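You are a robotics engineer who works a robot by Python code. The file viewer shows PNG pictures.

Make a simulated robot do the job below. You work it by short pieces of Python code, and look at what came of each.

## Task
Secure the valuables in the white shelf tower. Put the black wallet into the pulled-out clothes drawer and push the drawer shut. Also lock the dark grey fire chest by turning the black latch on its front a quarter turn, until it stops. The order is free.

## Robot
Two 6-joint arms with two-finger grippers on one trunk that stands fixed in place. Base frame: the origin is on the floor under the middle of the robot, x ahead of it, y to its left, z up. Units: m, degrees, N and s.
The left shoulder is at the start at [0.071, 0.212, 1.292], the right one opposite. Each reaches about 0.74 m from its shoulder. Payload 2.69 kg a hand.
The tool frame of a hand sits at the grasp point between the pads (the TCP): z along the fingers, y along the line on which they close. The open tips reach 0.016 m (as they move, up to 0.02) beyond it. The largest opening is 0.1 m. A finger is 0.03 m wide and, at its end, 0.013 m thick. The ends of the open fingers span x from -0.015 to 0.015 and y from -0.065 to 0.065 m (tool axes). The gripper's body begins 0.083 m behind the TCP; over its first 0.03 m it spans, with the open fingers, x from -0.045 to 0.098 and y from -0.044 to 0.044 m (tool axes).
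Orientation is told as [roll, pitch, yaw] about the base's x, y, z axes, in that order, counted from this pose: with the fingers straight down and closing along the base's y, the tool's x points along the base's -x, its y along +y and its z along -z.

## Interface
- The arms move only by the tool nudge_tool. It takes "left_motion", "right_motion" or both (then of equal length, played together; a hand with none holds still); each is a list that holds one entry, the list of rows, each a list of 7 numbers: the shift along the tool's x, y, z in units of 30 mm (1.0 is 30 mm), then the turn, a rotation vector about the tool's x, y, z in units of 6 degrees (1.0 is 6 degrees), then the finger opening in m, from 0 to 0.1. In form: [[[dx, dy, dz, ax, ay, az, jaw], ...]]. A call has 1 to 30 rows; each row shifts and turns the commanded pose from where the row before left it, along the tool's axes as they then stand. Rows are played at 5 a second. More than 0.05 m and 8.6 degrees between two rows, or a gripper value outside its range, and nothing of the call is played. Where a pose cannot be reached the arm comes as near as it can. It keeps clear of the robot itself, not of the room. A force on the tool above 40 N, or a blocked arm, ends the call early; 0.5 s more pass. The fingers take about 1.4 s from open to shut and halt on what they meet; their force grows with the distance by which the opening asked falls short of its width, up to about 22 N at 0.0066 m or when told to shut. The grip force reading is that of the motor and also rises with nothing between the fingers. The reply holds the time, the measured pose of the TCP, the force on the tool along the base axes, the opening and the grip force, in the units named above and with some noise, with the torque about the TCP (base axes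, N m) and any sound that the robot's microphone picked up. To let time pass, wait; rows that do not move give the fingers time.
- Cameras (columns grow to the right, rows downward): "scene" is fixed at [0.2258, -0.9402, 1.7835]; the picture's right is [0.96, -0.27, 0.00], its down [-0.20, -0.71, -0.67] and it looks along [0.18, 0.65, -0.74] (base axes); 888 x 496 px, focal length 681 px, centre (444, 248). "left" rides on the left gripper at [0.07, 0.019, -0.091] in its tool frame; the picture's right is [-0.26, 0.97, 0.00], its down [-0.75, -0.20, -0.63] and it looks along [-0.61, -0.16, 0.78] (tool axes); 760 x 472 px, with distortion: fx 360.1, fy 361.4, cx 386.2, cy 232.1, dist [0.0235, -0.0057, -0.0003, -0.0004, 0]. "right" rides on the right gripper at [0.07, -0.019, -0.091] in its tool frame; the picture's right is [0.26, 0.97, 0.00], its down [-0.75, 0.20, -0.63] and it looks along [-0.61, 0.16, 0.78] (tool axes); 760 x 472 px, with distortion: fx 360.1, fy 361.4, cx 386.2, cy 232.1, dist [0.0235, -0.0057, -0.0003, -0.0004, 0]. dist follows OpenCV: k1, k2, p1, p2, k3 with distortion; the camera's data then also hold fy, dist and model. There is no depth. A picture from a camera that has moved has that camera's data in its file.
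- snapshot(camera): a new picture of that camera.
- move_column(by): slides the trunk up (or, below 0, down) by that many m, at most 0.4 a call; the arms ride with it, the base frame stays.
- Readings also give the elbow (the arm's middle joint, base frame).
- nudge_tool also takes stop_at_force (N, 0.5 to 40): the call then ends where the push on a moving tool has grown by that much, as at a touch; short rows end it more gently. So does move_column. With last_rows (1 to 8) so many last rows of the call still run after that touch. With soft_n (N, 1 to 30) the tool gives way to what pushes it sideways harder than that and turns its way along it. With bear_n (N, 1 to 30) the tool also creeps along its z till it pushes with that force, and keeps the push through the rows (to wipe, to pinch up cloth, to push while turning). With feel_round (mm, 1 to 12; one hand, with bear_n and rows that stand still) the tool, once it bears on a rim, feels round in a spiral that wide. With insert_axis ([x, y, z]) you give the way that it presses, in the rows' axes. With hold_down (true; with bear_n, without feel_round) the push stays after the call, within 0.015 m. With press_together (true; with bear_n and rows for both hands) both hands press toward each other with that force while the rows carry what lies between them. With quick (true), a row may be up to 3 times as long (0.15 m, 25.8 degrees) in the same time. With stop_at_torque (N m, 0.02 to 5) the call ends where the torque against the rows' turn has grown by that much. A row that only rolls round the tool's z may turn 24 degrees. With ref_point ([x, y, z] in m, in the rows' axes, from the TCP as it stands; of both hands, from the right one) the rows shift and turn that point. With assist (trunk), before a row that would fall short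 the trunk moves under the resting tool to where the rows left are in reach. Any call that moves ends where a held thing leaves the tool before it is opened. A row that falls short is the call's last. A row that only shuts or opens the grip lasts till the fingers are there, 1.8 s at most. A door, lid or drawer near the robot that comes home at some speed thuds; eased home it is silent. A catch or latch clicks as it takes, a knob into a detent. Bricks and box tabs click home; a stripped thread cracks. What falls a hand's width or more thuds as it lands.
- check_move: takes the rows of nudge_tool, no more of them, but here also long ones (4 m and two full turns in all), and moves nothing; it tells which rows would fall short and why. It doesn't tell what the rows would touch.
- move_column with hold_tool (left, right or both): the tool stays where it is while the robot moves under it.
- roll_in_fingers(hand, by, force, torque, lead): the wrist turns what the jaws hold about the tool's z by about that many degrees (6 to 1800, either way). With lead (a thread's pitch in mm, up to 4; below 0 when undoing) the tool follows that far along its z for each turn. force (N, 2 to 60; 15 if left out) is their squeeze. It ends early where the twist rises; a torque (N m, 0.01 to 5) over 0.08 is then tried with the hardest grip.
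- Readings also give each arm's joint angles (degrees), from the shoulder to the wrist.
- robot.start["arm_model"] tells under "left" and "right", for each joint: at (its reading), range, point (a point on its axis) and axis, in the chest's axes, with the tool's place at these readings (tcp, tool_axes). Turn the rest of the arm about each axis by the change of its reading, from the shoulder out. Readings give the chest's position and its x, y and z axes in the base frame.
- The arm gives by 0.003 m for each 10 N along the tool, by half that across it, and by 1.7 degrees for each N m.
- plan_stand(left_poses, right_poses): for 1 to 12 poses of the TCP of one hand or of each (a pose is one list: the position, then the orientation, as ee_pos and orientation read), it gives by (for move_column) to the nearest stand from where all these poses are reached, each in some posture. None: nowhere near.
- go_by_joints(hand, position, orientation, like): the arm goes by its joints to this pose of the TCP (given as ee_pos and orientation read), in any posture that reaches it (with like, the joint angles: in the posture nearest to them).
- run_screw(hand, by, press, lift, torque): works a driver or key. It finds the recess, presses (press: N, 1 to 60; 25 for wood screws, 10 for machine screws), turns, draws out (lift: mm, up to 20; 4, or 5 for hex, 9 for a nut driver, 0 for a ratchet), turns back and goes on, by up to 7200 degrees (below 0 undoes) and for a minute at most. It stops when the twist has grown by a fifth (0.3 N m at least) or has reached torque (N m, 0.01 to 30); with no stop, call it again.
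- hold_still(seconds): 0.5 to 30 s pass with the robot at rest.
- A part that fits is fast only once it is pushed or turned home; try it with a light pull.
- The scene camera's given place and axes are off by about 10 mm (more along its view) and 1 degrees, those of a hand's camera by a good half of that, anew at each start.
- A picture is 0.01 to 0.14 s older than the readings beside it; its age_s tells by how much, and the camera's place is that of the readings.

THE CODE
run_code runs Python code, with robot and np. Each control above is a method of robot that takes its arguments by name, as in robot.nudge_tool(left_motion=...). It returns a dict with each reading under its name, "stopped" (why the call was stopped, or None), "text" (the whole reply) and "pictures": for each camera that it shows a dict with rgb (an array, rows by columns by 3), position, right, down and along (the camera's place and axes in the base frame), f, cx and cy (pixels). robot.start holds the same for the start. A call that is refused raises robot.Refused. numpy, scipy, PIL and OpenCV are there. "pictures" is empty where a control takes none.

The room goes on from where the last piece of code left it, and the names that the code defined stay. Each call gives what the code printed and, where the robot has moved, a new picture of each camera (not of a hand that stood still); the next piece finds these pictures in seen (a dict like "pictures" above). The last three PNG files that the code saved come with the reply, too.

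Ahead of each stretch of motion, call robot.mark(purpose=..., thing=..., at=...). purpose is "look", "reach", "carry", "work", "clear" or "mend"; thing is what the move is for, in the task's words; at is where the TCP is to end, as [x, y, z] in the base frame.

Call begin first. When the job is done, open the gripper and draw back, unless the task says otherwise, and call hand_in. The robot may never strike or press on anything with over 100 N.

Request:
begin()

```text
The code runs in /workdir/runs/start0.
t: 0.0
left_ee_pos: [0.2701, 0.287, 1.2068]
left_orientation: [0.0, -0.1, 0.0]
left_wrist_force: [0.0, -0.6, 0.0]
left_moment: [0.0, 0.01, 0.01]
left_width: 0.0999
left_finger_force: 0.0
left_joint angles: [3.1, 130.4, 0.0, 127.0, -54.2, 69.6, -149.9]
left_elbow: [0.0943, 0.4294, 1.4811]
right_ee_pos: [0.263, -0.2748, 1.2198]
right_orientation: [0.0, 0.0, 0.0]
right_wrist_force: [-0.6, 0.5, 0.2]
right_moment: [-0.01, -0.02, -0.04]
right_width: 0.1002
right_finger_force: 0.1
right_joint angles: [6.0, 132.6, 0.0, 128.8, -51.2, 69.8, -148.8]
right_elbow: [0.0856, -0.4215, 1.4899]
trunk travel left (down, up): [-0.85, 0.09]
chest position: [0.0004, -0.0002, 1.292]
chest axes: [[1.0, -0.0004, -0.0001], [0.0004, 1.0, 0.0], [0.0001, 0.0, 1.0]]
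at 0 s; pictures: scene, right, left
```

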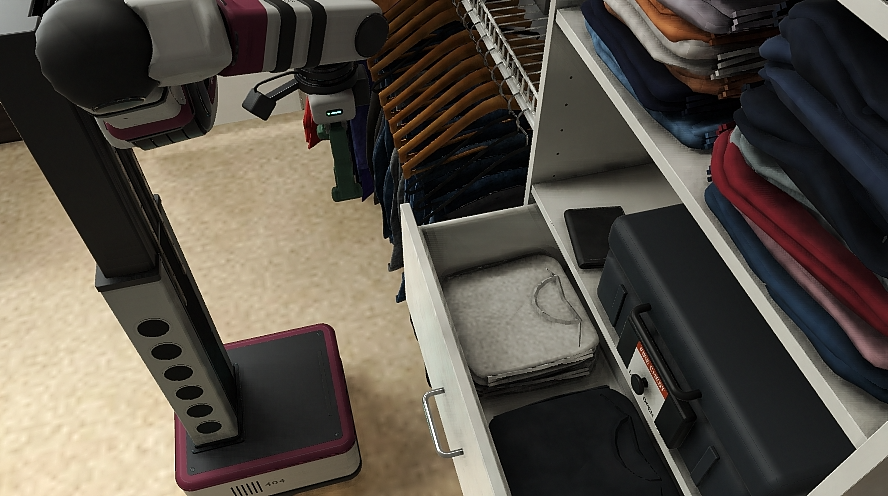

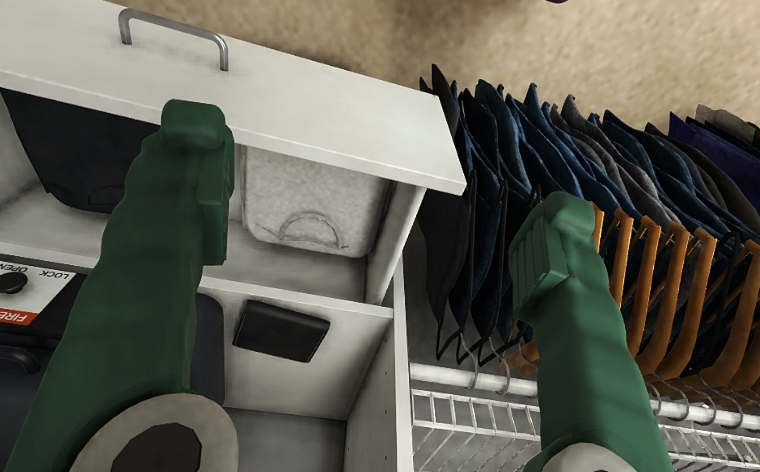

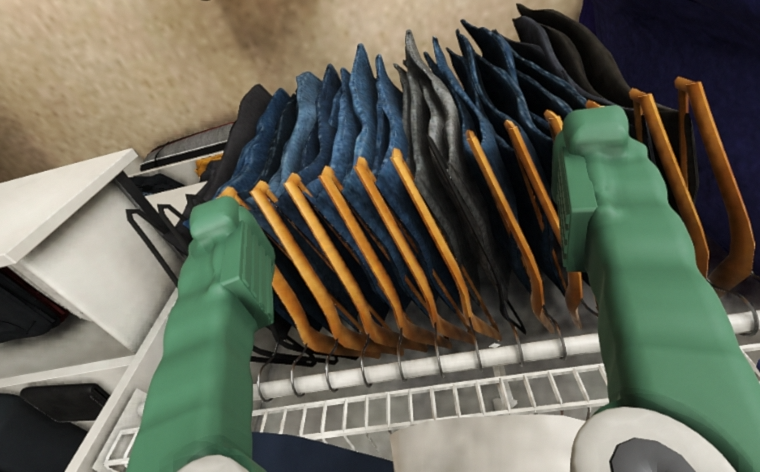

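```python
import numpy as np, cv2
from PIL import Image
S=robot.start
print(S.keys())
for k,v in S['pictures'].items():
    print(k,{a:(b if a!='rgb' else b.shape) for a,b in v.items()})
print(S['arm_model'])
def save(p,name,box=None,sc=2,gam=1.0):
    im=p['rgb']
    if box: im=im[box[1]:box[3],box[0]:box[2]]
    im=(255*(im/255.)**gam).astype(np.uint8)
    im=cv2.resize(im,None,fx=sc,fy=sc,interpolation=cv2.INTER_CUBIC)
    Image.fromarray(im).save(name)
P0=S['pictures']
save(P0['scene'],'a.png',(380,150,888,496),3,0.6)
save(P0['right'],'b.png',(0,0,480,472),3,0.6)
```

```text
dict_keys(['stopped', 'text', 't', 'left_ee_pos', 'left_orientation', 'left_wrist_force', 'left_moment', 'left_width', 'left_finger_force', 'left_joint angles', 'left_elbow', 'right_ee_pos', 'right_orientation', 'right_wrist_force', 'right_moment', 'right_width', 'right_finger_force', 'right_joint angles', 'right_elbow', 'trunk travel left (down, up)', 'chest position', 'chest axes', 'pictures', 'arm_model'])
scene {'position': array([ 0.2258, -0.9402,  1.7835]), 'right': array([ 0.9631, -0.269 ,  0.    ]), 'down': array([-0.1987, -0.7113, -0.6742]), 'along': array([ 0.1814,  0.6494, -0.7385]), 'f': 681.4, 'cx': 444.0, 'cy': 248.0, 'age_s': 0.127, 'rgb': (496, 888, 3)}
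right {'position': array([ 0.1931, -0.2954,  1.3117]), 'right': array([-0.2568,  0.9665,  0.0011]), 'down': array([0.7505, 0.1987, 0.6304]), 'along': array([ 0.6091,  0.1627, -0.7762]), 'f': 360.1, 'cx': 386.2, 'cy': 232.1, 'fy': 361.4, 'dist': array([ 0.0235, -0.0057, -0.0003, -0.0004,  0.    ]), 'model': 'radial', 'age_s': 0.109, 'rgb': (472, 760, 3)}
left {'position': array([0.2008, 0.3056, 1.2996]), 'right': array([2.581e-01, 9.661e-01, 7.000e-04]), 'down': array([ 0.7507, -0.201 ,  0.6292]), 'along': array([ 0.6081, -0.1619, -0.7772]), 'f': 360.1, 'cx': 386.2, 'cy': 232.1, 'fy': 361.4, 'dist': array([ 0.0235, -0.0057, -0.0003, -0.0004,  0.    ]), 'model': 'radial', 'age_s': 0.109, 'rgb': (472, 760, 3)}
{'left': {'at': [3.07, 130.43, 0.0, 126.98, -54.17, 69.59, -149.88], 'range': [[-66.0, 170.0], [-23.0, 147.0], [0.0, 0.0], [2.0, 144.0], [-164.0, 164.0], [-115.0, 115.0], [-172.0, 172.0]], 'point': [[0.0699, 0.148, 0.0001], [0.0709, 0.2122, 0.0001], [0.0691, 0.2779, 0.056], [0.0923, 0.4308, 0.1879], [0.1694, 0.4118, 0.1767], [0.2706, 0.2873, 0.1209], [0.2706, 0.2873, 0.0659]], 'axis': [[0.0, -0.9553, -0.2955], [0.9986, -0.0158, 0.0513], [0.0, 0.0, 0.0], [0.0493, 0.6482, -0.7599], [-0.8105, 0.4706, 0.3489], [0.5021, 0.8648, -0.0001], [0.0002, 0.0001, 1.0]], 'slides': [False, False, False, False, False, False, False], 'tcp': [0.2705, 0.2873, -0.0841], 'tool_axes': [[-1.0, 0.0004, 0.0002], [0.0004, 1.0, -0.0001], [-0.0002, -0.0001, -1.0]]}, 'right': {'at': [5.97, 132.6, 0.0, 128.79, -51.18, 69.78, -148.84], 'range': [[-66.0, 170.0], [-23.0, 147.0], [0.0, 0.0], [2.0, 144.0], [-164.0, 164.0], [-115.0, 115.0], [-172.0, 172.0]], 'point': [[0.0699, -0.148, 0.0001], [0.0719, -0.2122, 0.0002], [0.068, -0.2758, 0.0584], [0.0864, -0.4233, 0.197], [0.1631, -0.402, 0.1872], [0.2622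, -0.2756, 0.1319], [0.2622, -0.2756, 0.0769]], 'axis': [[0.0, -0.9553, 0.2955], [-0.9946, -0.0307, -0.0994], [0.0, 0.0, 0.0], [-0.0939, 0.6755, 0.7314], [0.8032, 0.4855, -0.3452], [-0.5172, 0.8559, 0.0003], [0.0002, 0.0005, -1.0]], 'slides': [False, False, False, False, False, False, False], 'tcp': [0.2623, -0.2755, -0.0731], 'tool_axes': [[-1.0, 0.0003, -0.0002], [0.0003, 1.0, 0.0005], [0.0002, 0.0005, -1.0]]}}
at 0 s; pictures: a.png, b.png
```

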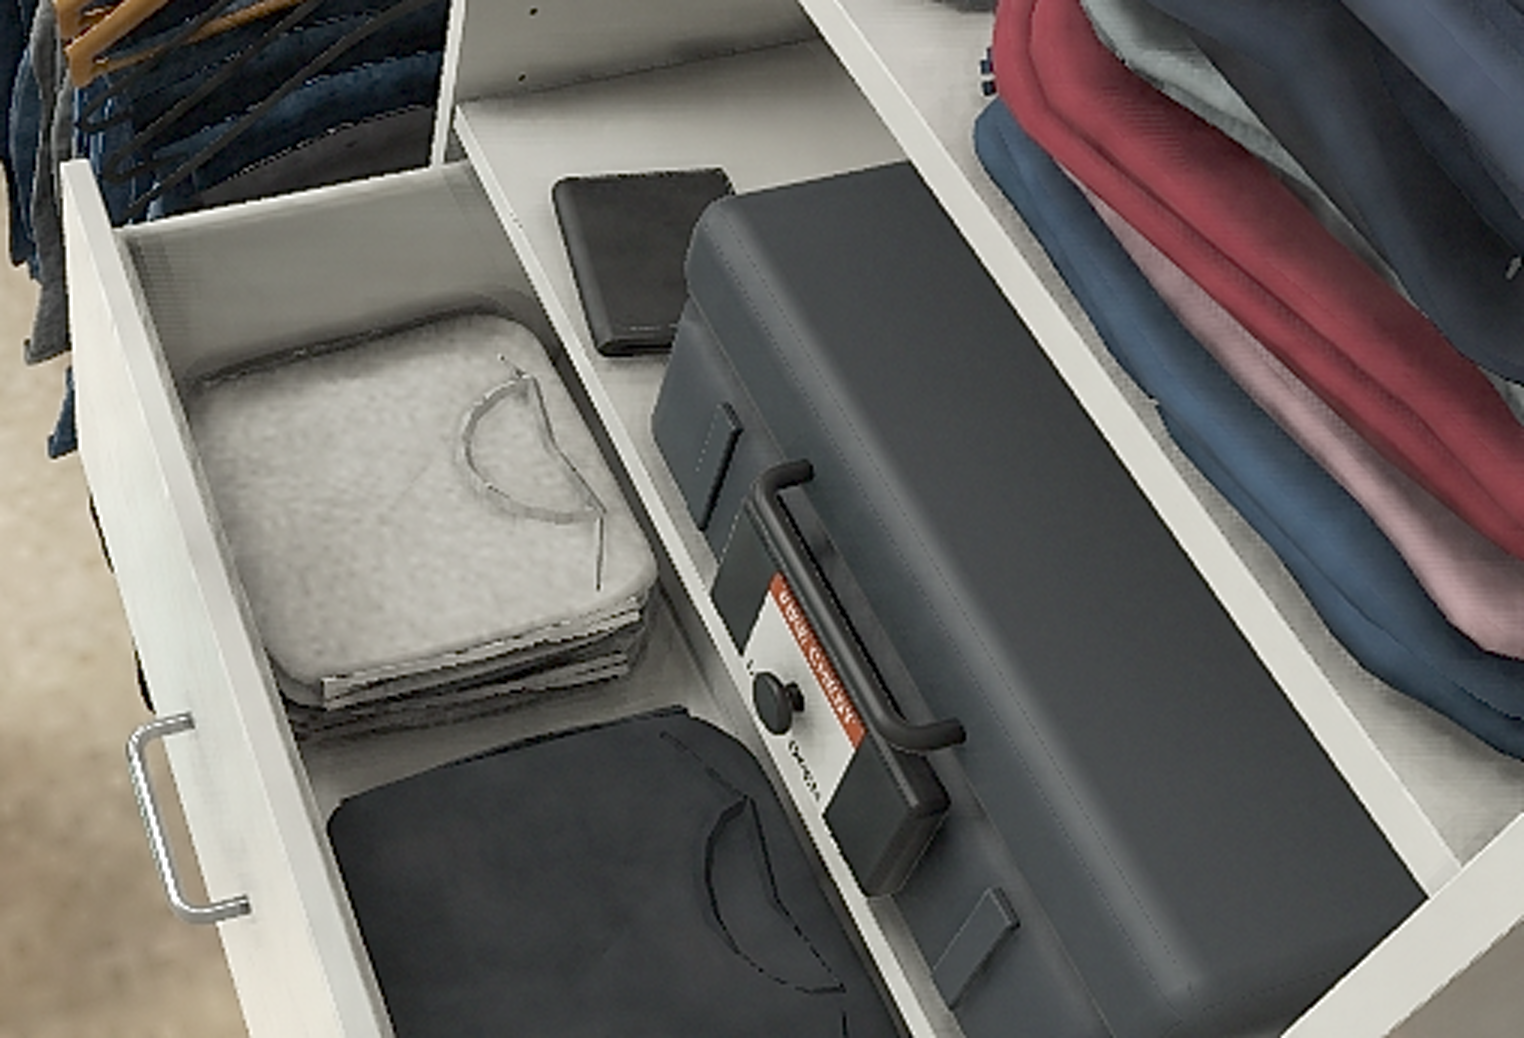

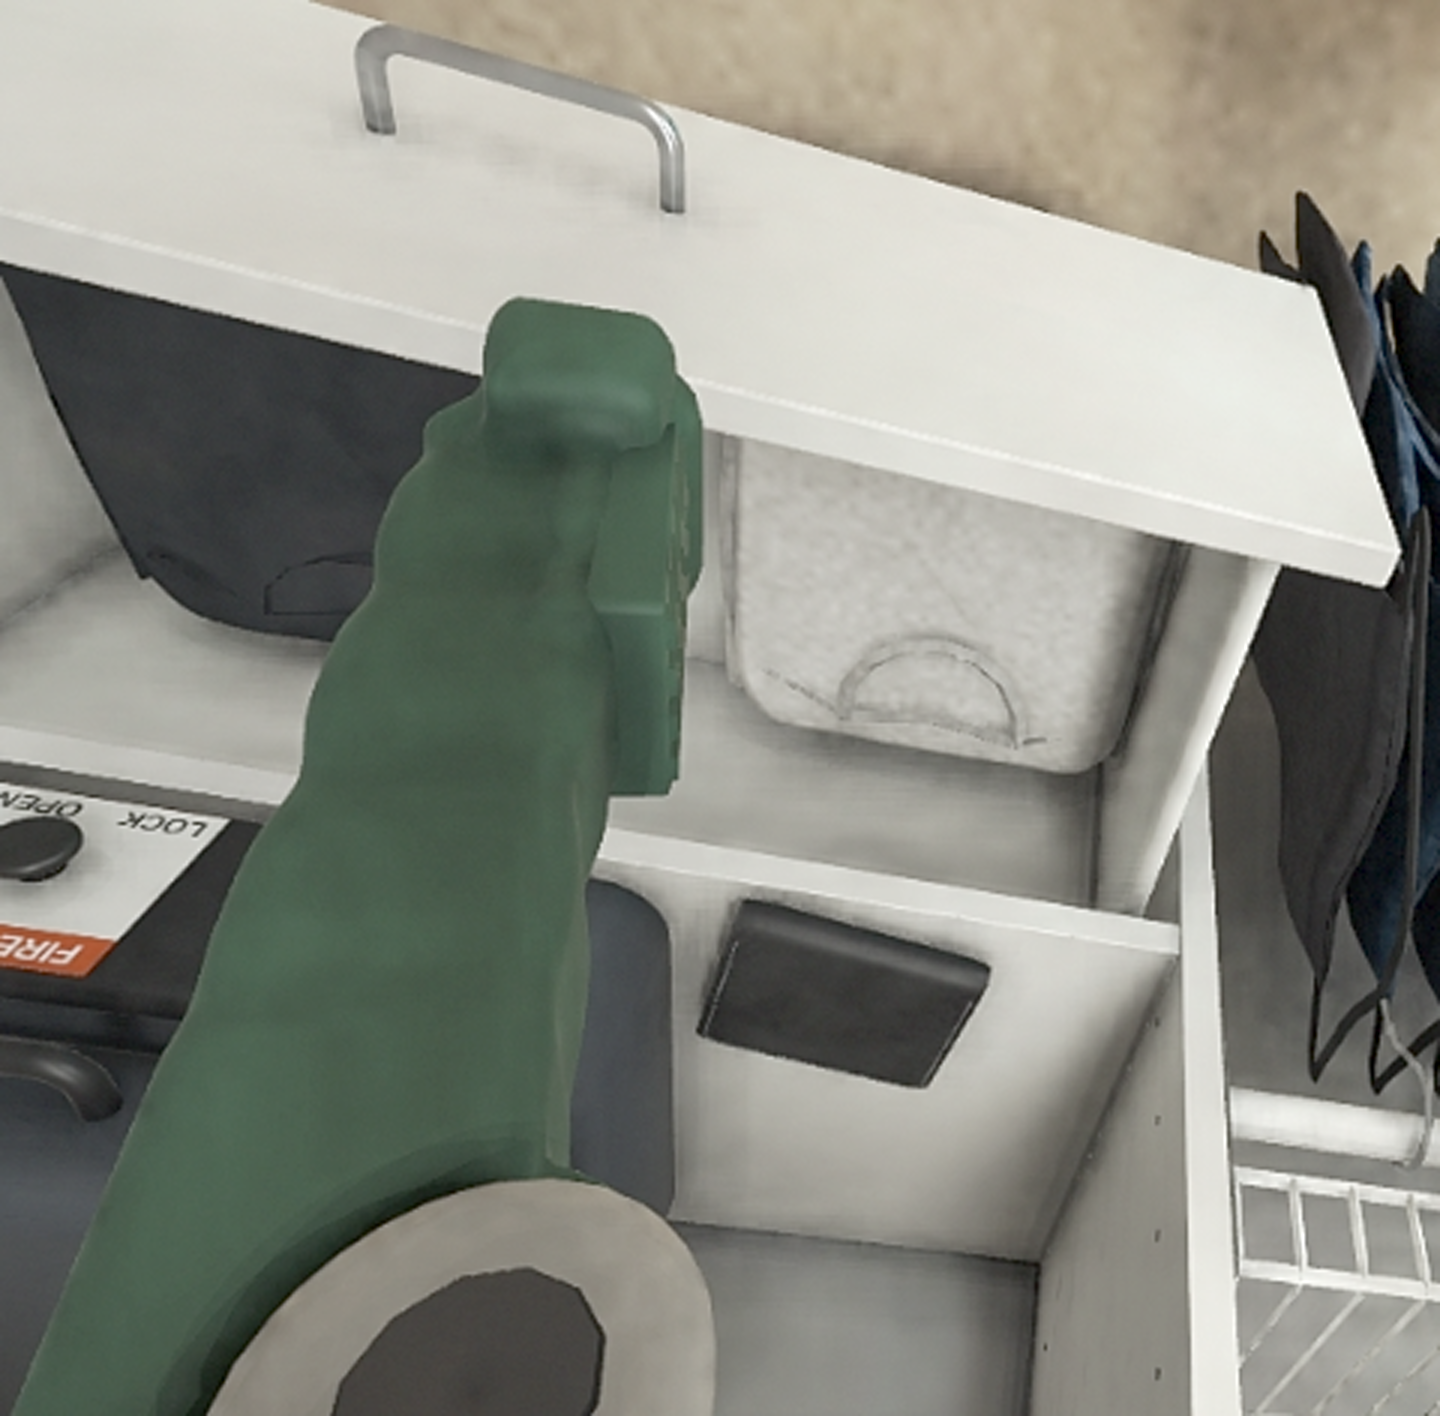

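```python
def ray(p,u,v):
    if 'dist' in p:
        K=np.array([[p['f'],0,p['cx']],[0,p['fy'],p['cy']],[0,0,1]])
        x,y=cv2.undistortPoints(np.array([[[u,v]]],float),K,np.array(p['dist']))[0,0]
    else:
        x,y=(u-p['cx'])/p['f'],(v-p['cy'])/p['f']
    d=x*np.array(p['right'])+y*np.array(p['down'])+np.array(p['along'])
    return np.array(p['position']),d/np.linalg.norm(d)
def tri(*obs):
    A=np.zeros((3,3));b=np.zeros(3);R=[]
    for p,u,v in obs:
        o,d=ray(p,u,v);M=np.eye(3)-np.outer(d,d);A+=M;b+=M@o;R.append((o,M))
    x=np.linalg.solve(A,b)
    return x.round(4),[round(float(np.linalg.norm(M@(x-o))),4) for o,M in R]
def onpl(p,u,v,ax,val):
    o,d=ray(p,u,v);t=(val-o[ax])/d[ax];return (o+t*d).round(4)
def proj(p,X):
    X=np.array(X,float)-p['position'];c=np.array([X@p['right'],X@p['down'],X@p['along']])
    x,y=c[0]/c[2],c[1]/c[2]
    if 'dist' in p:
        k1,k2,p1,p2,k3=p['dist'];r=x*x+y*y;f=1+k1*r+k2*r*r
        x,y=x*f+2*p1*x*y+p2*(r+2*x*x),y*f+p1*(r+2*y*y)+2*p2*x*y
    return np.array([p['f']*x+p['cx'],p.get('fy',p['f'])*y+p['cy']])
sc=lambda u,v:(P0['scene'],380+(u+.5)/3-.5,150+(v+.5)/3-.5)
rt=lambda u,v:(P0['right'],(u+.5)/3-.5,(v+.5)/3-.5)
pts={'dr_out':(sc(62,162),rt(1398,553)),'dr_in':(sc(85,160),rt(1385,587)),
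'shelfL':(sc(456,105),rt(1178,953)),'hfL':(sc(190,720),rt(673,210)),'hfR':(sc(247,906),rt(381,131)),
'latch':(sc(770,703),rt(33,845)),'w_FL':(sc(555,183),rt(989,970)),'w_BL':(sc(722,170),rt(927,1086)),'w_FR':(sc(603,345),rt(742,908)),
'label_top_L':(sc(779,573),rt(88,978)),'chesthandleL':(sc(808,470),rt(100,1105))}
for k,v in pts.items(): print(k,tri(*v))
save(P0['scene'],'a.png',(590,290,720,460),8,0.6)
save(P0['right'],'b.png',(0,230,130,400),8,0.6)
save(P0['left'],'c.png',(0,130,260,472),4,0.6)
```

```text
dr_out (array([ 0.3607, -0.1683,  1.0191]), [0.0132, 0.0132])
dr_in (array([ 0.3747, -0.1662,  1.0156]), [0.0122, 0.0122])
shelfL (array([ 0.5864, -0.1767,  1.0097]), [0.0128, 0.0128])
hfL (array([ 0.357 , -0.4354,  0.8936]), [0.0095, 0.0095])
hfR (array([ 0.3574, -0.5344,  0.8899]), [0.0087, 0.0087])
latch (array([ 0.5602, -0.5883,  1.0594]), [0.0087, 0.0087])
w_FL (array([ 0.6087, -0.259 ,  1.0201]), [0.0139, 0.0139])
w_BL (array([ 0.6976, -0.2753,  1.0246]), [0.0113, 0.0113])
w_FR (array([ 0.5886, -0.3677,  1.0211]), [0.0116, 0.0116])
label_top_L (array([ 0.5747, -0.5525,  1.0955]), [0.0081, 0.0081])
chesthandleL (array([ 0.5903, -0.531 ,  1.1292]), [0.0089, 0.0089])
at 0 s; pictures: a.png, b.png, c.png
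```

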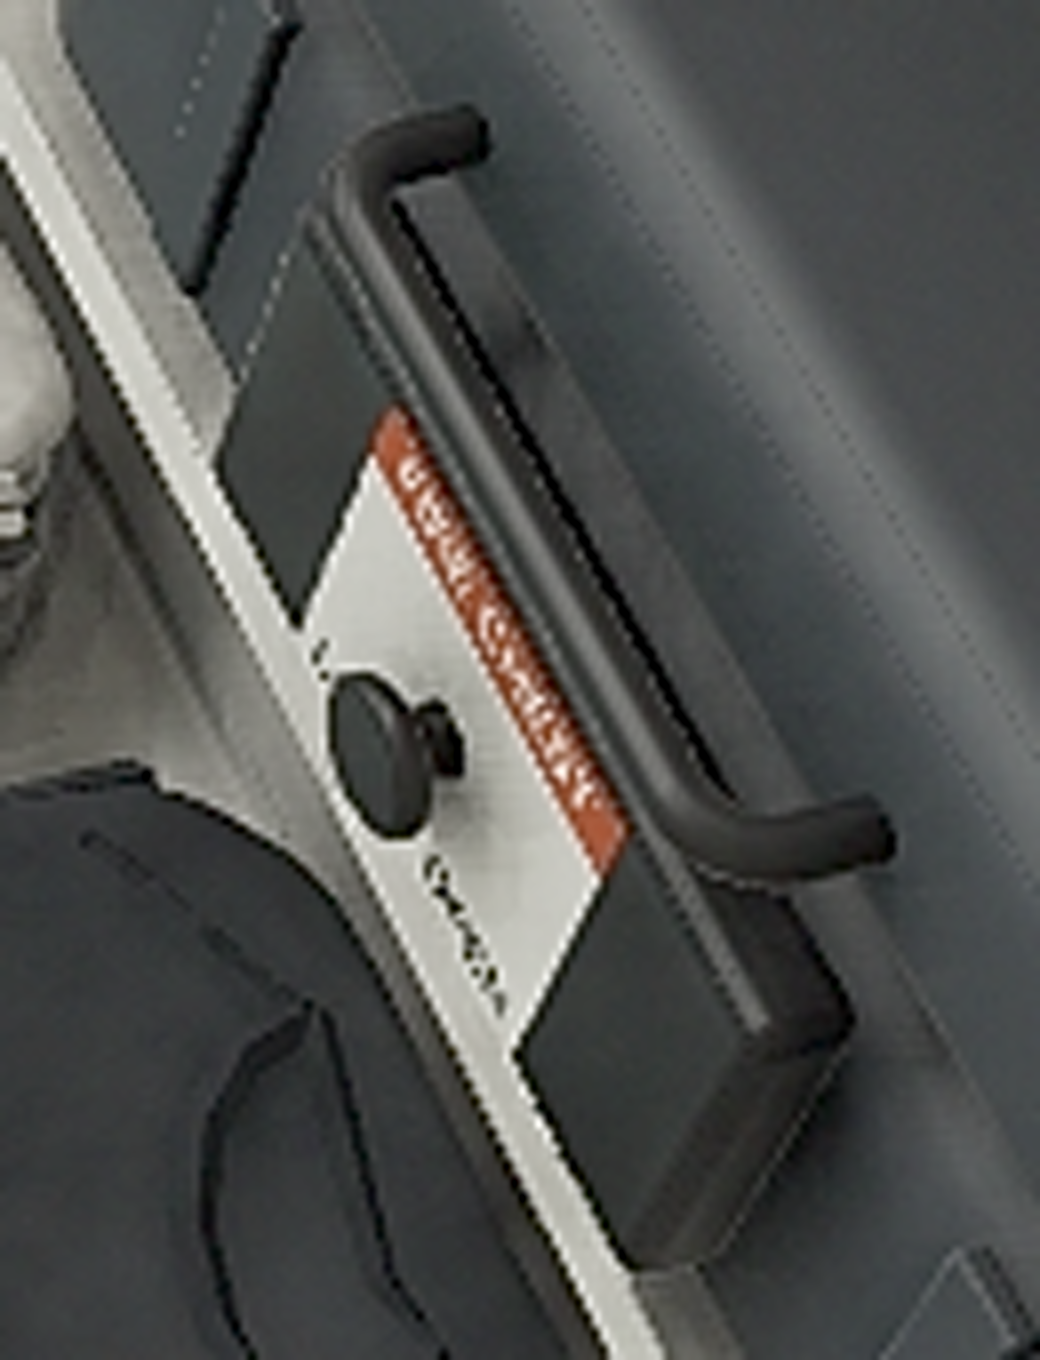

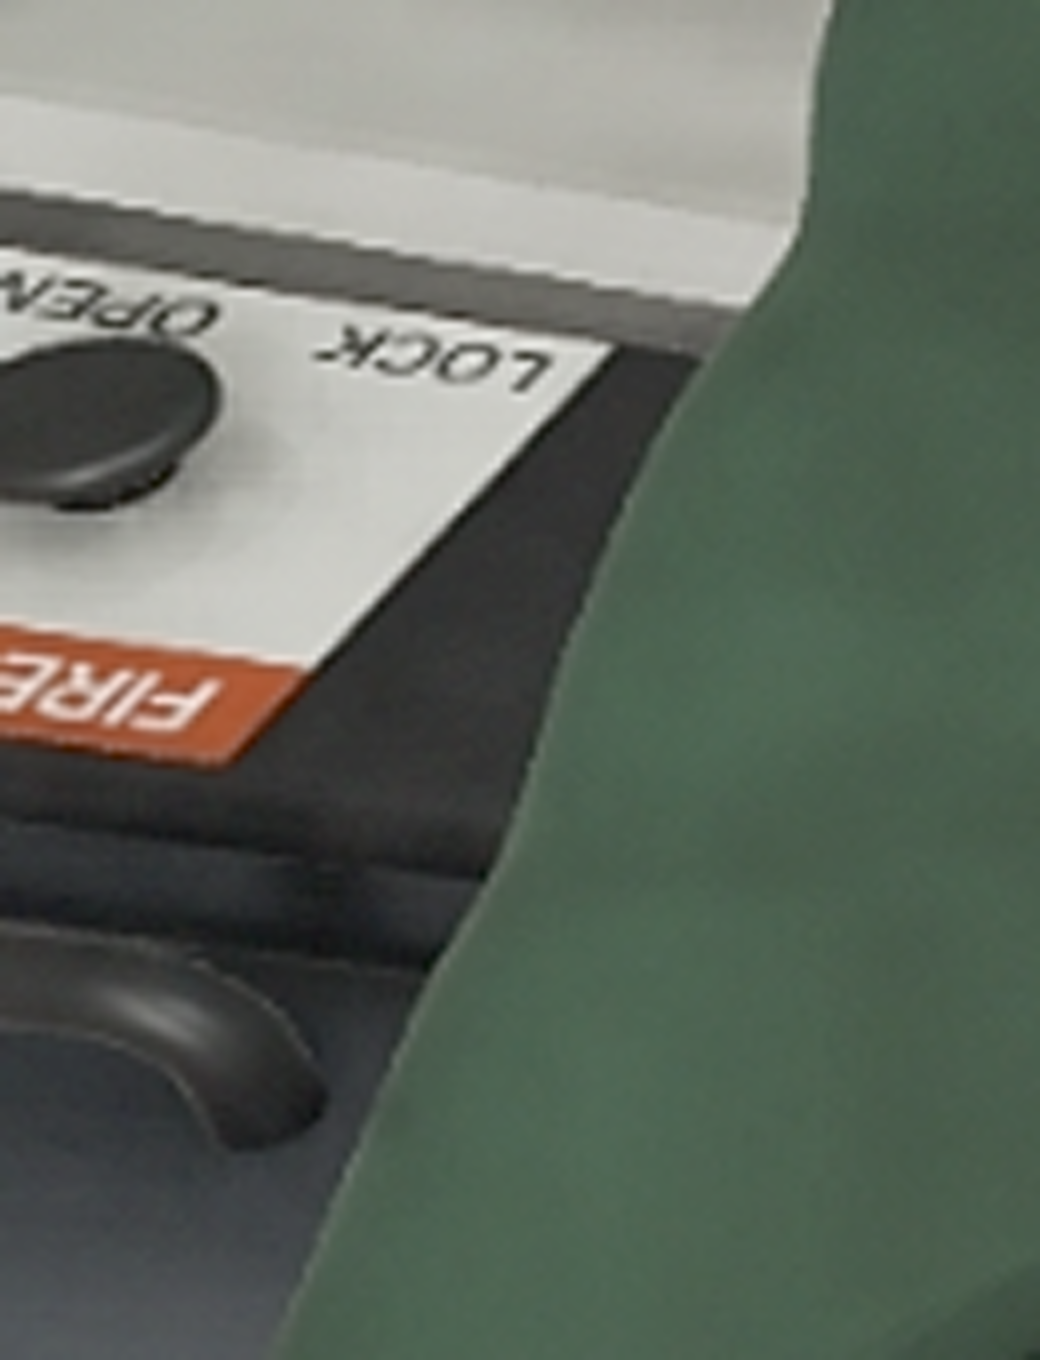

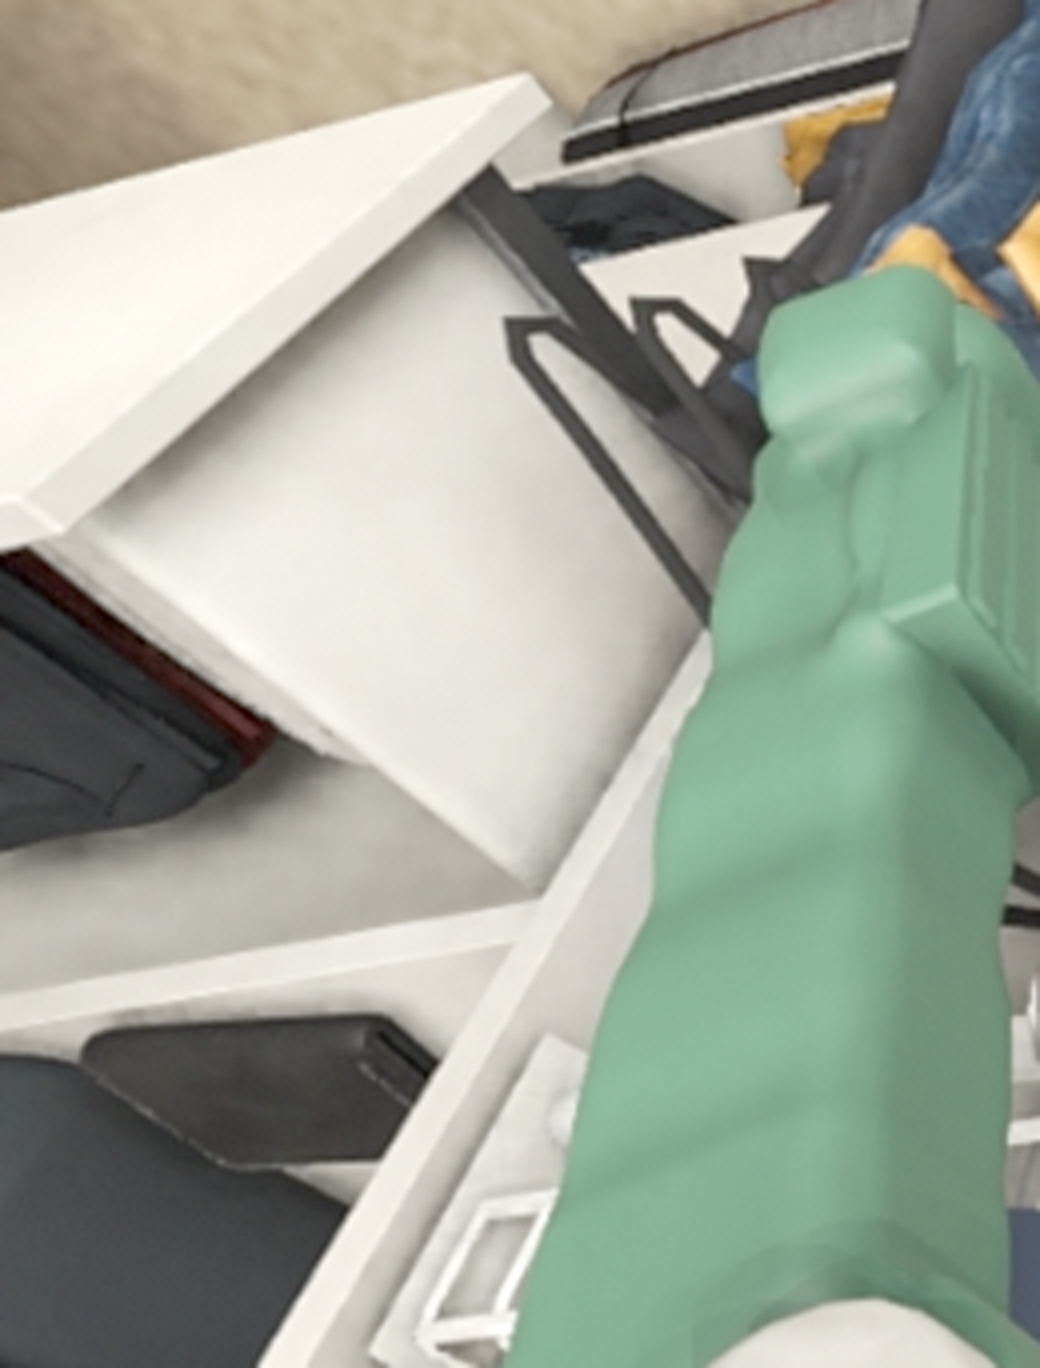

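```python
def snap(cam,n=4):
    ps=[robot.snapshot(camera=cam)['pictures'][cam] for i in range(n)]
    p=dict(ps[-1]);p['rgb']=np.mean([q['rgb'] for q in ps],0).astype(np.uint8);return p
A={c:snap(c) for c in ['scene','right','left']}
def grid(p,name,box,sc=8,gam=0.6,step=10,pts=None):
    im=p['rgb'][box[1]:box[3],box[0]:box[2]]
    im=(255*(im/255.)**gam).astype(np.uint8)
    im=cv2.resize(im,None,fx=sc,fy=sc,interpolation=cv2.INTER_CUBIC).copy()
    for u in range((box[0]//step+1)*step,box[2],step):
        x=int((u-box[0]+.5)*sc);cv2.line(im,(x,0),(x,8),(255,255,0),1);cv2.putText(im,str(u),(x-12,20),0,0.38,(255,0,0),1)
    for v in range((box[1]//step+1)*step,box[3],step):
        y=int((v-box[1]+.5)*sc);cv2.line(im,(0,y),(8,y),(255,255,0),1);cv2.putText(im,str(v),(10,y+4),0,0.38,(255,0,0),1)
    if pts is not None:
        for q in pts:
            u,v=proj(p,q) if len(q)==3 else q
            cv2.drawMarker(im,(int((u-box[0]+.5)*sc),int((v-box[1]+.5)*sc)),(0,255,255),cv2.MARKER_CROSS,14,1)
    Image.fromarray(im).save(name)
grid(A['scene'],'a.png',(510,160,660,290),8)
grid(A['right'],'b.png',(220,270,420,430),7)
save(A['scene'],'c.png',None,2,0.6)
```

```text
at 0 s; pictures: a.png, b.png, c.png
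```

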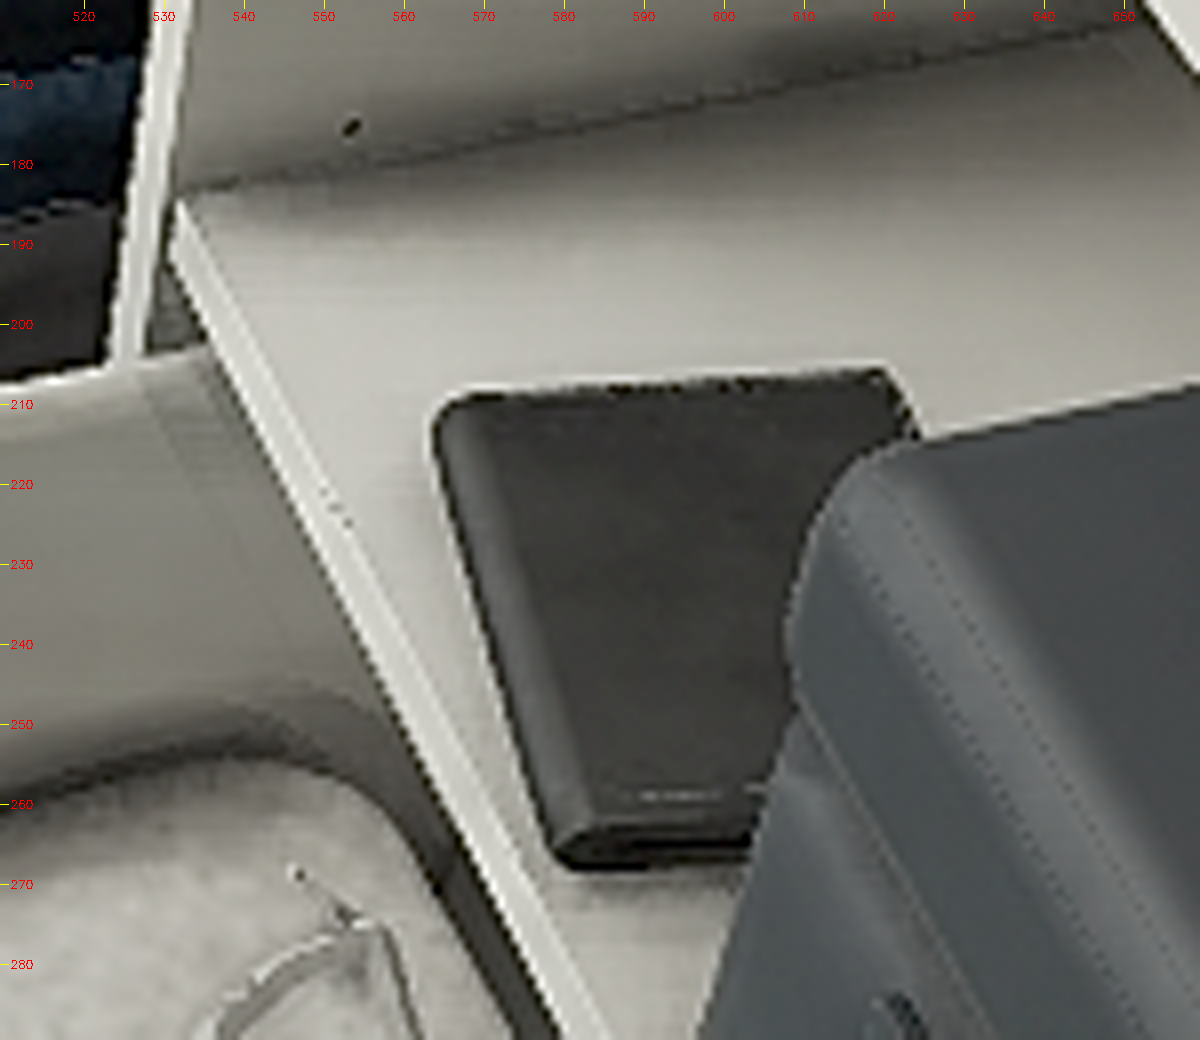

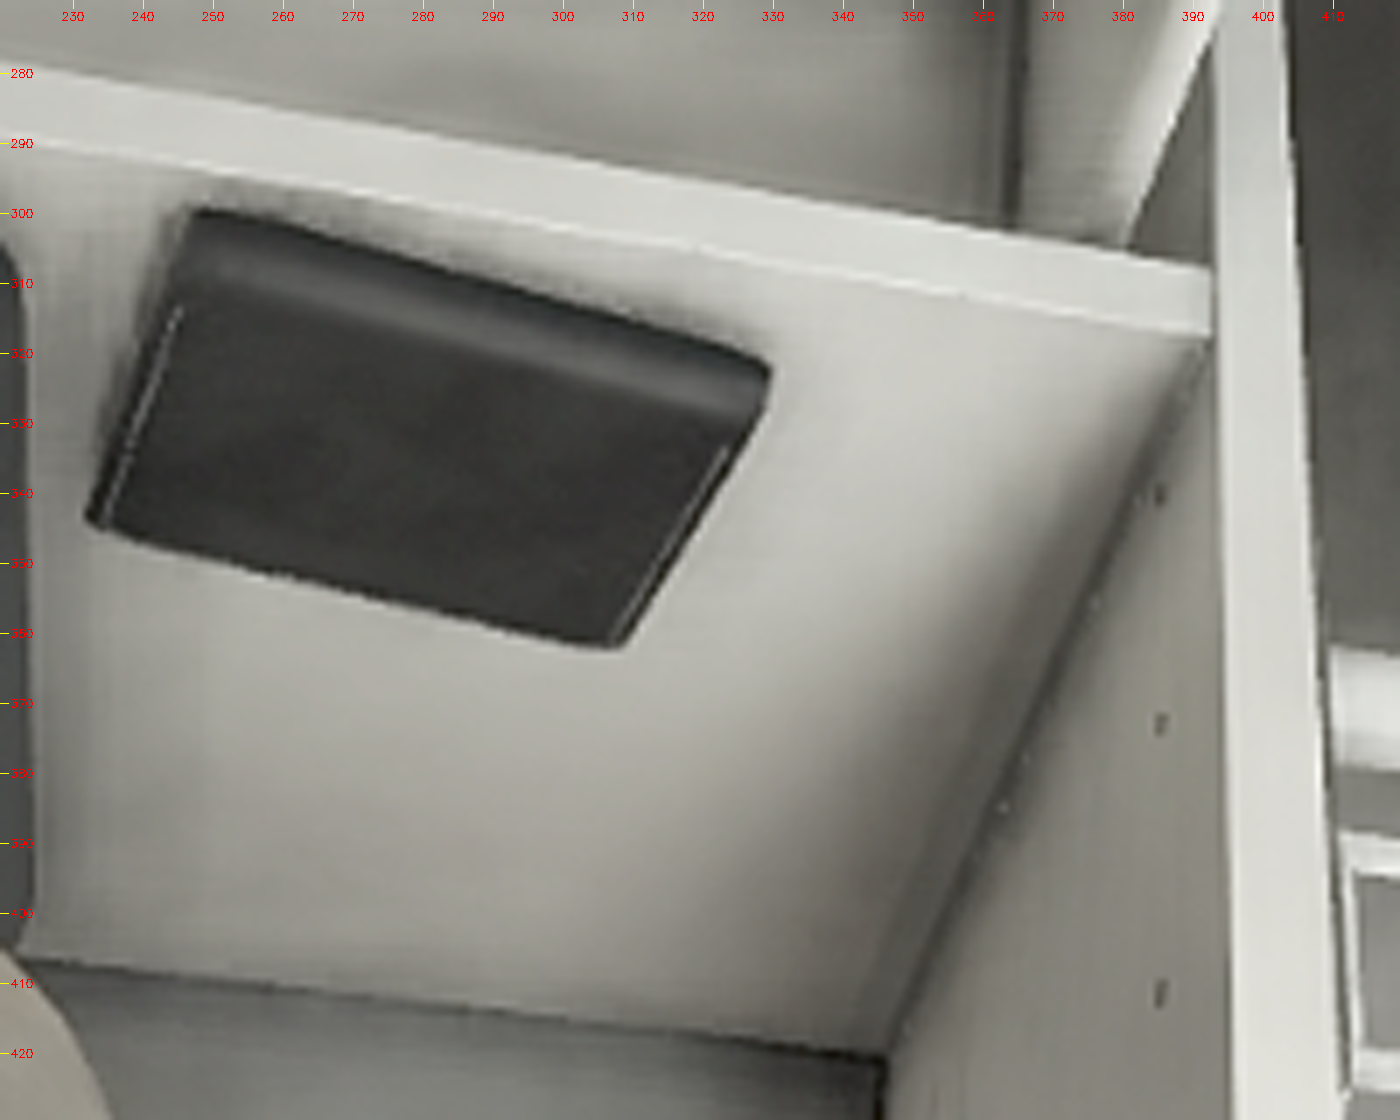

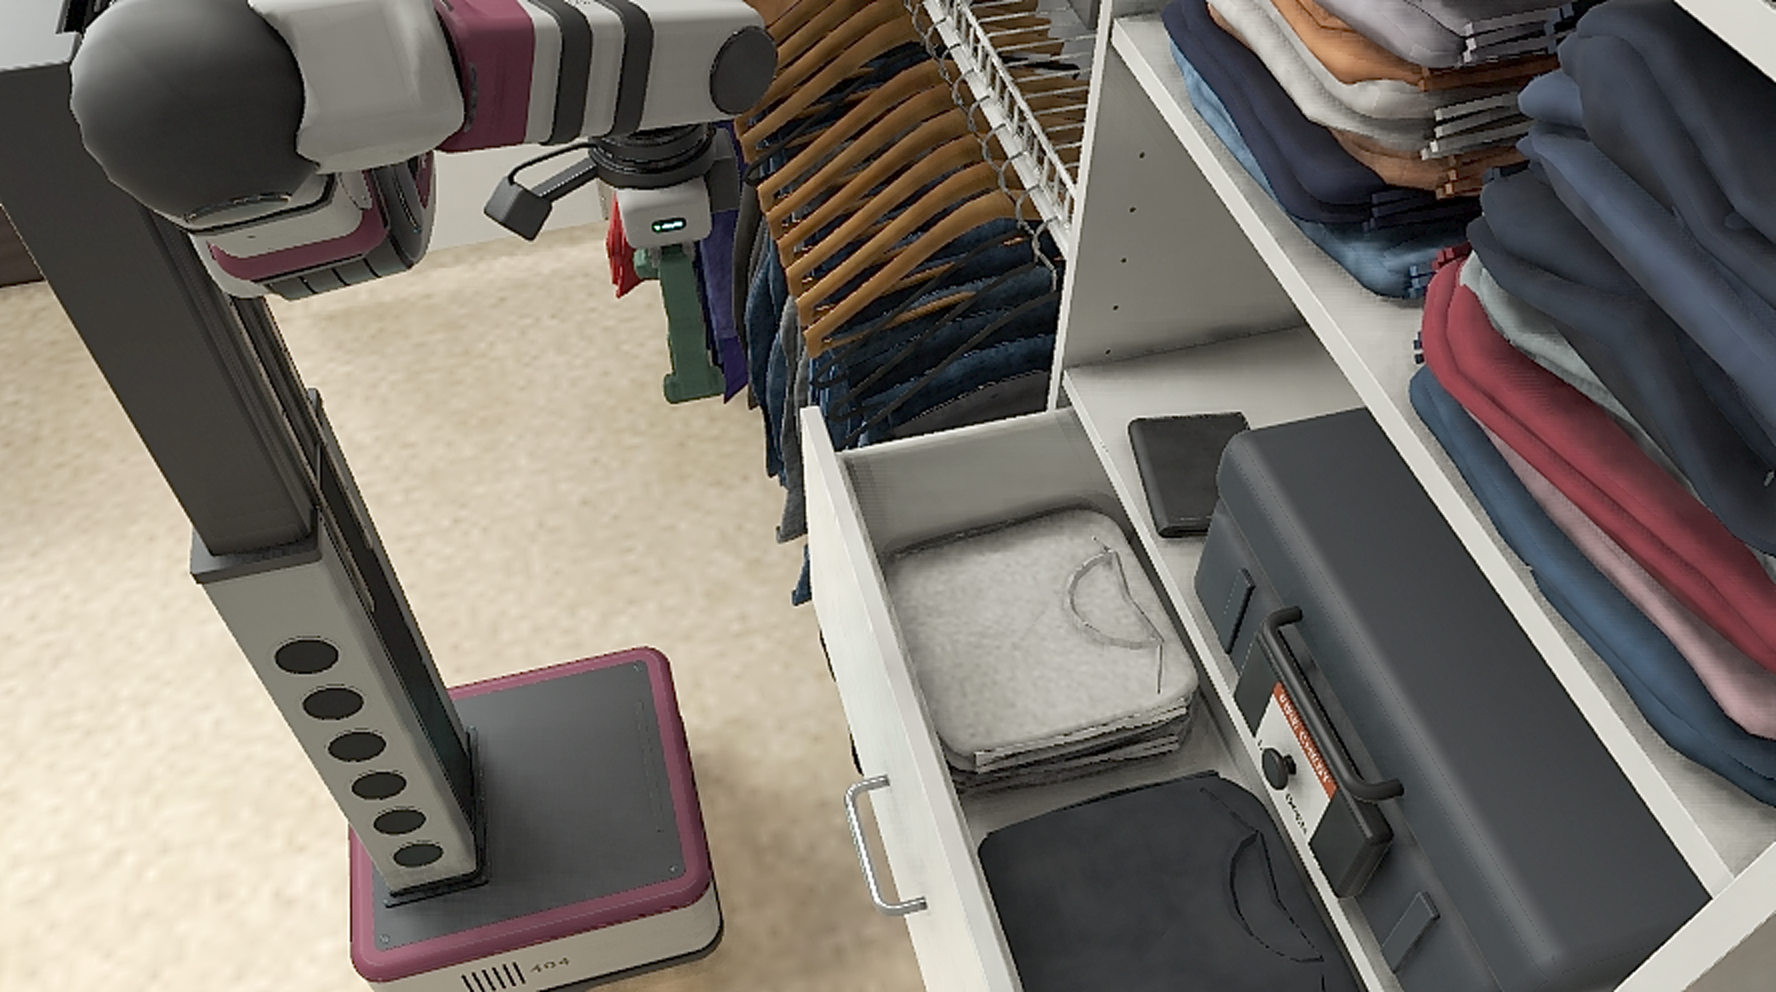

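```python
from scipy.optimize import least_squares
from scipy.spatial.transform import Rotation as Rot
def adj(p,d):
    q=dict(p);R=np.array([p['right'],p['down'],p['along']]).T
    R2=R@Rot.from_rotvec(d[3:]).as_matrix()
    q['position']=np.array(p['position'])+R@d[:3];q['right'],q['down'],q['along']=R2.T
    return q
obs={
'dro':{'scene':(400.5,203.8),'right':(465.8,184),'left':(4.1,252.6)},
'dri':{'scene':(408,203),'right':(461.5,195.3),'left':(15.9,262.1)},
'drb':{'right':(437,96.3),'left':(131.6,147.9)},
'sh':{'scene':(531.7,184.3),'right':(392.6,317.7)},
'shb':{'scene':(530.3,192),'right':(392.6,308.3)},
'h1':{'scene':(553.4,175.4),'right':(385.4,340)},
'h2':{'scene':(557.5,154.2),'right':(385.4,373)},
'h3':{'scene':(561.7,130),'right':(385.4,411.5)},
'hfL':{'scene':(443,389.7),'right':(224,69.3)},
'hfR':{'scene':(462,451.7),'right':(126.7,43.2)},
'lab1':{'scene':(636.2,346.4),'right':(38.5,313.2)},
'lab0':{'scene':(627,368),'right':(76.3,272.6)},
'wBL':{'scene':(620,205.6),'right':(308.8,362.3)},
'wFL':{'scene':(564,211.5),'right':(329.6,324),'left':(92,387)},
}
names=list(obs);cams=['scene','right','left']
X0=np.array([tri(*[(A[c],*uv) for c,uv in obs[n].items()])[0] for n in names])
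# lines: camera, pixels, direction (0:x,1:y,2:z), through point
lines=[('right',(220,289),1,'sh'),('right',(300,302.1),1,'sh'),('scene',(585.5,289.5),1,'sh'),('scene',(700,496),1,'sh'),
('right',(346,420.5),0,'sh'),('scene',(650,163.5),0,'sh'),('right',(0,68.5),1,'dro'),('right',(0,87),1,'dri'),('right',(103,0),1,'drb'),
('scene',(556,16),2,'sh')]
def res(v):
    C={c:adj(A[c],v[6*i:6*i+6]) for i,c in enumerate(cams)};yaw=v[18];X=dict(zip(names,v[19:].reshape(-1,3)))
    ax=Rot.from_euler('z',yaw).as_matrix().T
    r=[]
    for n in names:
        for c,uv in obs[n].items(): r+=list((proj(C[c],X[n])-uv)/(0.7 if n[0]!='w' else 1.5))
    for i,c in enumerate(cams):
        s=1 if c=='scene' else .6
        r+=list(v[6*i:6*i+3]/(0.007*s))+list(v[6*i+3:6*i+6]/np.radians(0.7*s))
    for c,uv,k,n in lines:
        if uv==(700,496):continue
        o,d=ray(C[c],*uv);nn=np.cross(d,ax[k]);nn/=np.linalg.norm(nn);r.append((X[n]-o)@nn/0.0015)
    for a,b in [('dro','drb'),('h1','h2'),('h2','h3'),('lab0','lab1'),('sh','shb')]: r+=list((X[a]-X[b])[:2]/0.001)
    r+=list((ax@(X['hfL']-X['hfR']))[[0,2]]/0.001);r.append(ax[0]@(X['hfL']-X['dro'])/0.002)
    r+=list((ax@(X['dro']-X['dri']))[1:]/0.001)
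    return np.array(r)
sol=least_squares(res,np.r_[np.zeros(19),X0.ravel()],loss='soft_l1',x_scale=0.01)
v=sol.x
for i,c in enumerate(cams): print(c,v[6*i:6*i+3].round(4),np.degrees(v[6*i+3:6*i+6]).round(2))
print('yaw',np.degrees(v[18]),np.abs(res(v)).round(1))
for n,x in zip(names,v[19:].reshape(-1,3)): print(n,x.round(4))
D={c:v[6*i:6*i+6] for i,c in enumerate(cams)}
C={c:adj(A[c],D[c]) for c in cams}
```

```text
scene [-0.0084  0.0028 -0.0015] [-0.92 -0.06 -0.65]
right [ 0.0007  0.0007 -0.    ] [-0.17  0.26 -0.09]
left [0.0001 0.0014 0.0014] [-0.1   0.15 -0.  ]
yaw -0.10564382459087816 [0.6 0.6 0.3 0.1 0.1 0.5 0.5 0.8 0.6 0.  0.1 0.4 0.3 0.  0.1 0.1 0.1 0.7
 0.1 0.1 0.4 0.3 0.1 0.2 0.1 0.8 0.1 0.5 0.1 0.6 0.1 0.3 0.1 0.3 0.1 0.2
 0.3 0.4 0.2 0.2 0.1 0.3 0.1 0.3 0.2 0.9 0.1 0.4 0.4 1.8 0.  0.8 0.  0.
 0.  0.  0.  0.2 0.1 0.5 0.1 0.3 1.2 0.4 0.2 1.3 0.1 0.9 0.2 0.2 0.  0.4
 0.6 0.2 0.  0.3 0.3 0.2 0.3 0.  0.  0.1 0.2 0.4 0.4 0.6 0.8 0.1 0.4 0.
 0.3 0.2 0.2 0.1 0.1 0.1 0.7 0.2 0.1 0.4 0.2 0.1 0.5 0.1]
dro [ 0.3573 -0.1662  1.0016]
dri [ 0.3712 -0.1657  1.0017]
drb [ 0.3573 -0.1665  0.7473]
sh [ 0.5781 -0.1806  1.0052]
shb [ 0.5778 -0.1804  0.9889]
h1 [ 0.615  -0.1807  1.0164]
h2 [ 0.6153 -0.1809  1.0645]
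h3 [ 0.6153 -0.1809  1.1132]
hfL [ 0.3566 -0.4408  0.8724]
hfR [ 0.3569 -0.542   0.8722]
lab1 [ 0.571  -0.5546  1.0763]
lab0 [ 0.571  -0.554   1.0206]
wBL [ 0.6892 -0.2772  1.0214]
wFL [ 0.6017 -0.2617  1.0148]
at 0 s; pictures: none, as the robot has not moved
```

```python
s,r,l=C['scene'],C['right'],C['left']
print('upper shelf top/bottom front-left',onpl(s,558,10,0,0.578),onpl(s,556,21,0,0.578))
print('upper shelf right',onpl(s,867,439,0,0.578),onpl(s,856,448,0,0.578))
for z in (1.021,1.025):
  print(z,'wallet top BL',onpl(r,308.8,362.3,2,z),'BR',onpl(r,233.5,345.5,2,z),'S BL',onpl(s,620,205.6,2,z))
print('wallet FL',onpl(r,329.6,323,2,1.015),'FR',onpl(r,246.5,301,2,1.012),tri((r,246,304),(s,579,265)))
print('BR bottom',onpl(r,231.6,343,2,1.005))
print('chest left side',onpl(r,223.5,320,2,1.005),onpl(r,223,402,2,1.005),onpl(s,598,292,2,1.005), onpl(s,612,225,0,0.595),onpl(s,625,215,0,0.61))
print('latch',tri((s,636.7,384.3),(r,11,281.5)),'stem',onpl(s,644,382,0,0.571))
print('label',onpl(s,653.7,421.5,0,0.571),onpl(s,664.5,399,0,0.571),onpl(s,668,393,0,0.571),onpl(s,639,340.3,0,0.571))
print('collar',tri((s,557,276),(r,339.5,248)),tri((s,580.5,321),(r,280.5,238.5)))
print('chest handle',tri((s,649,306),(r,33,368)),onpl(s,699,394,0,0.59))
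print('drawer side top',onpl(s,421,226,0,0.372),onpl(s,535,203,0,0.58))
grid(A['scene'],'a.png',(610,350,680,430),14,0.5)
grid(A['right'],'b.png',(0,250,80,320),14,0.5)
```

```text
upper shelf top/bottom front-left [ 0.578  -0.1856  1.3222] [ 0.578  -0.1843  1.3057]
upper shelf right [ 0.578  -0.8043  1.3178] [ 0.578  -0.8035  1.3014]
1.021 wallet top BL [ 0.69   -0.2772  1.021 ] BR [ 0.6733 -0.3836  1.021 ] S BL [ 0.6896 -0.2766  1.021 ]
1.025 wallet top BL [ 0.6832 -0.2775  1.025 ] BR [ 0.6667 -0.3824  1.025 ] S BL [ 0.6871 -0.2801  1.025 ]
wallet FL [ 0.5981 -0.2626  1.015 ] FR [ 0.584  -0.3712  1.012 ] (array([ 0.5819, -0.3706,  1.0171]), [0.001, 0.001])
BR bottom [ 0.6939 -0.3912  1.005 ]
chest left side [ 0.6413 -0.4019  1.005 ] [ 0.8805 -0.4049  1.005 ] [ 0.5937 -0.417   1.005 ] [ 0.595  -0.4042  1.1323] [ 0.61   -0.4046  1.1476]
latch (array([ 0.5597, -0.592 ,  1.0519]), [0.0005, 0.0005]) stem [ 0.571  -0.5899  1.0481]
label [ 0.571  -0.6302  1.0209] [ 0.571  -0.6295  1.0751] [ 0.571  -0.6301  1.09  ] [ 0.571  -0.5554  1.0895]
collar (array([ 0.612 , -0.2626,  0.8512]), [0.0007, 0.0007]) (array([ 0.6156, -0.3621,  0.8507]), [0.0003, 0.0003])
chest handle (array([ 0.5869, -0.5325,  1.1239]), [0.0, 0.0]) [ 0.59   -0.6518  1.1163]
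drawer side top [ 0.372  -0.251   1.0333] [ 0.58   -0.1989  0.9798]
at 0 s; pictures: a.png, b.png
```

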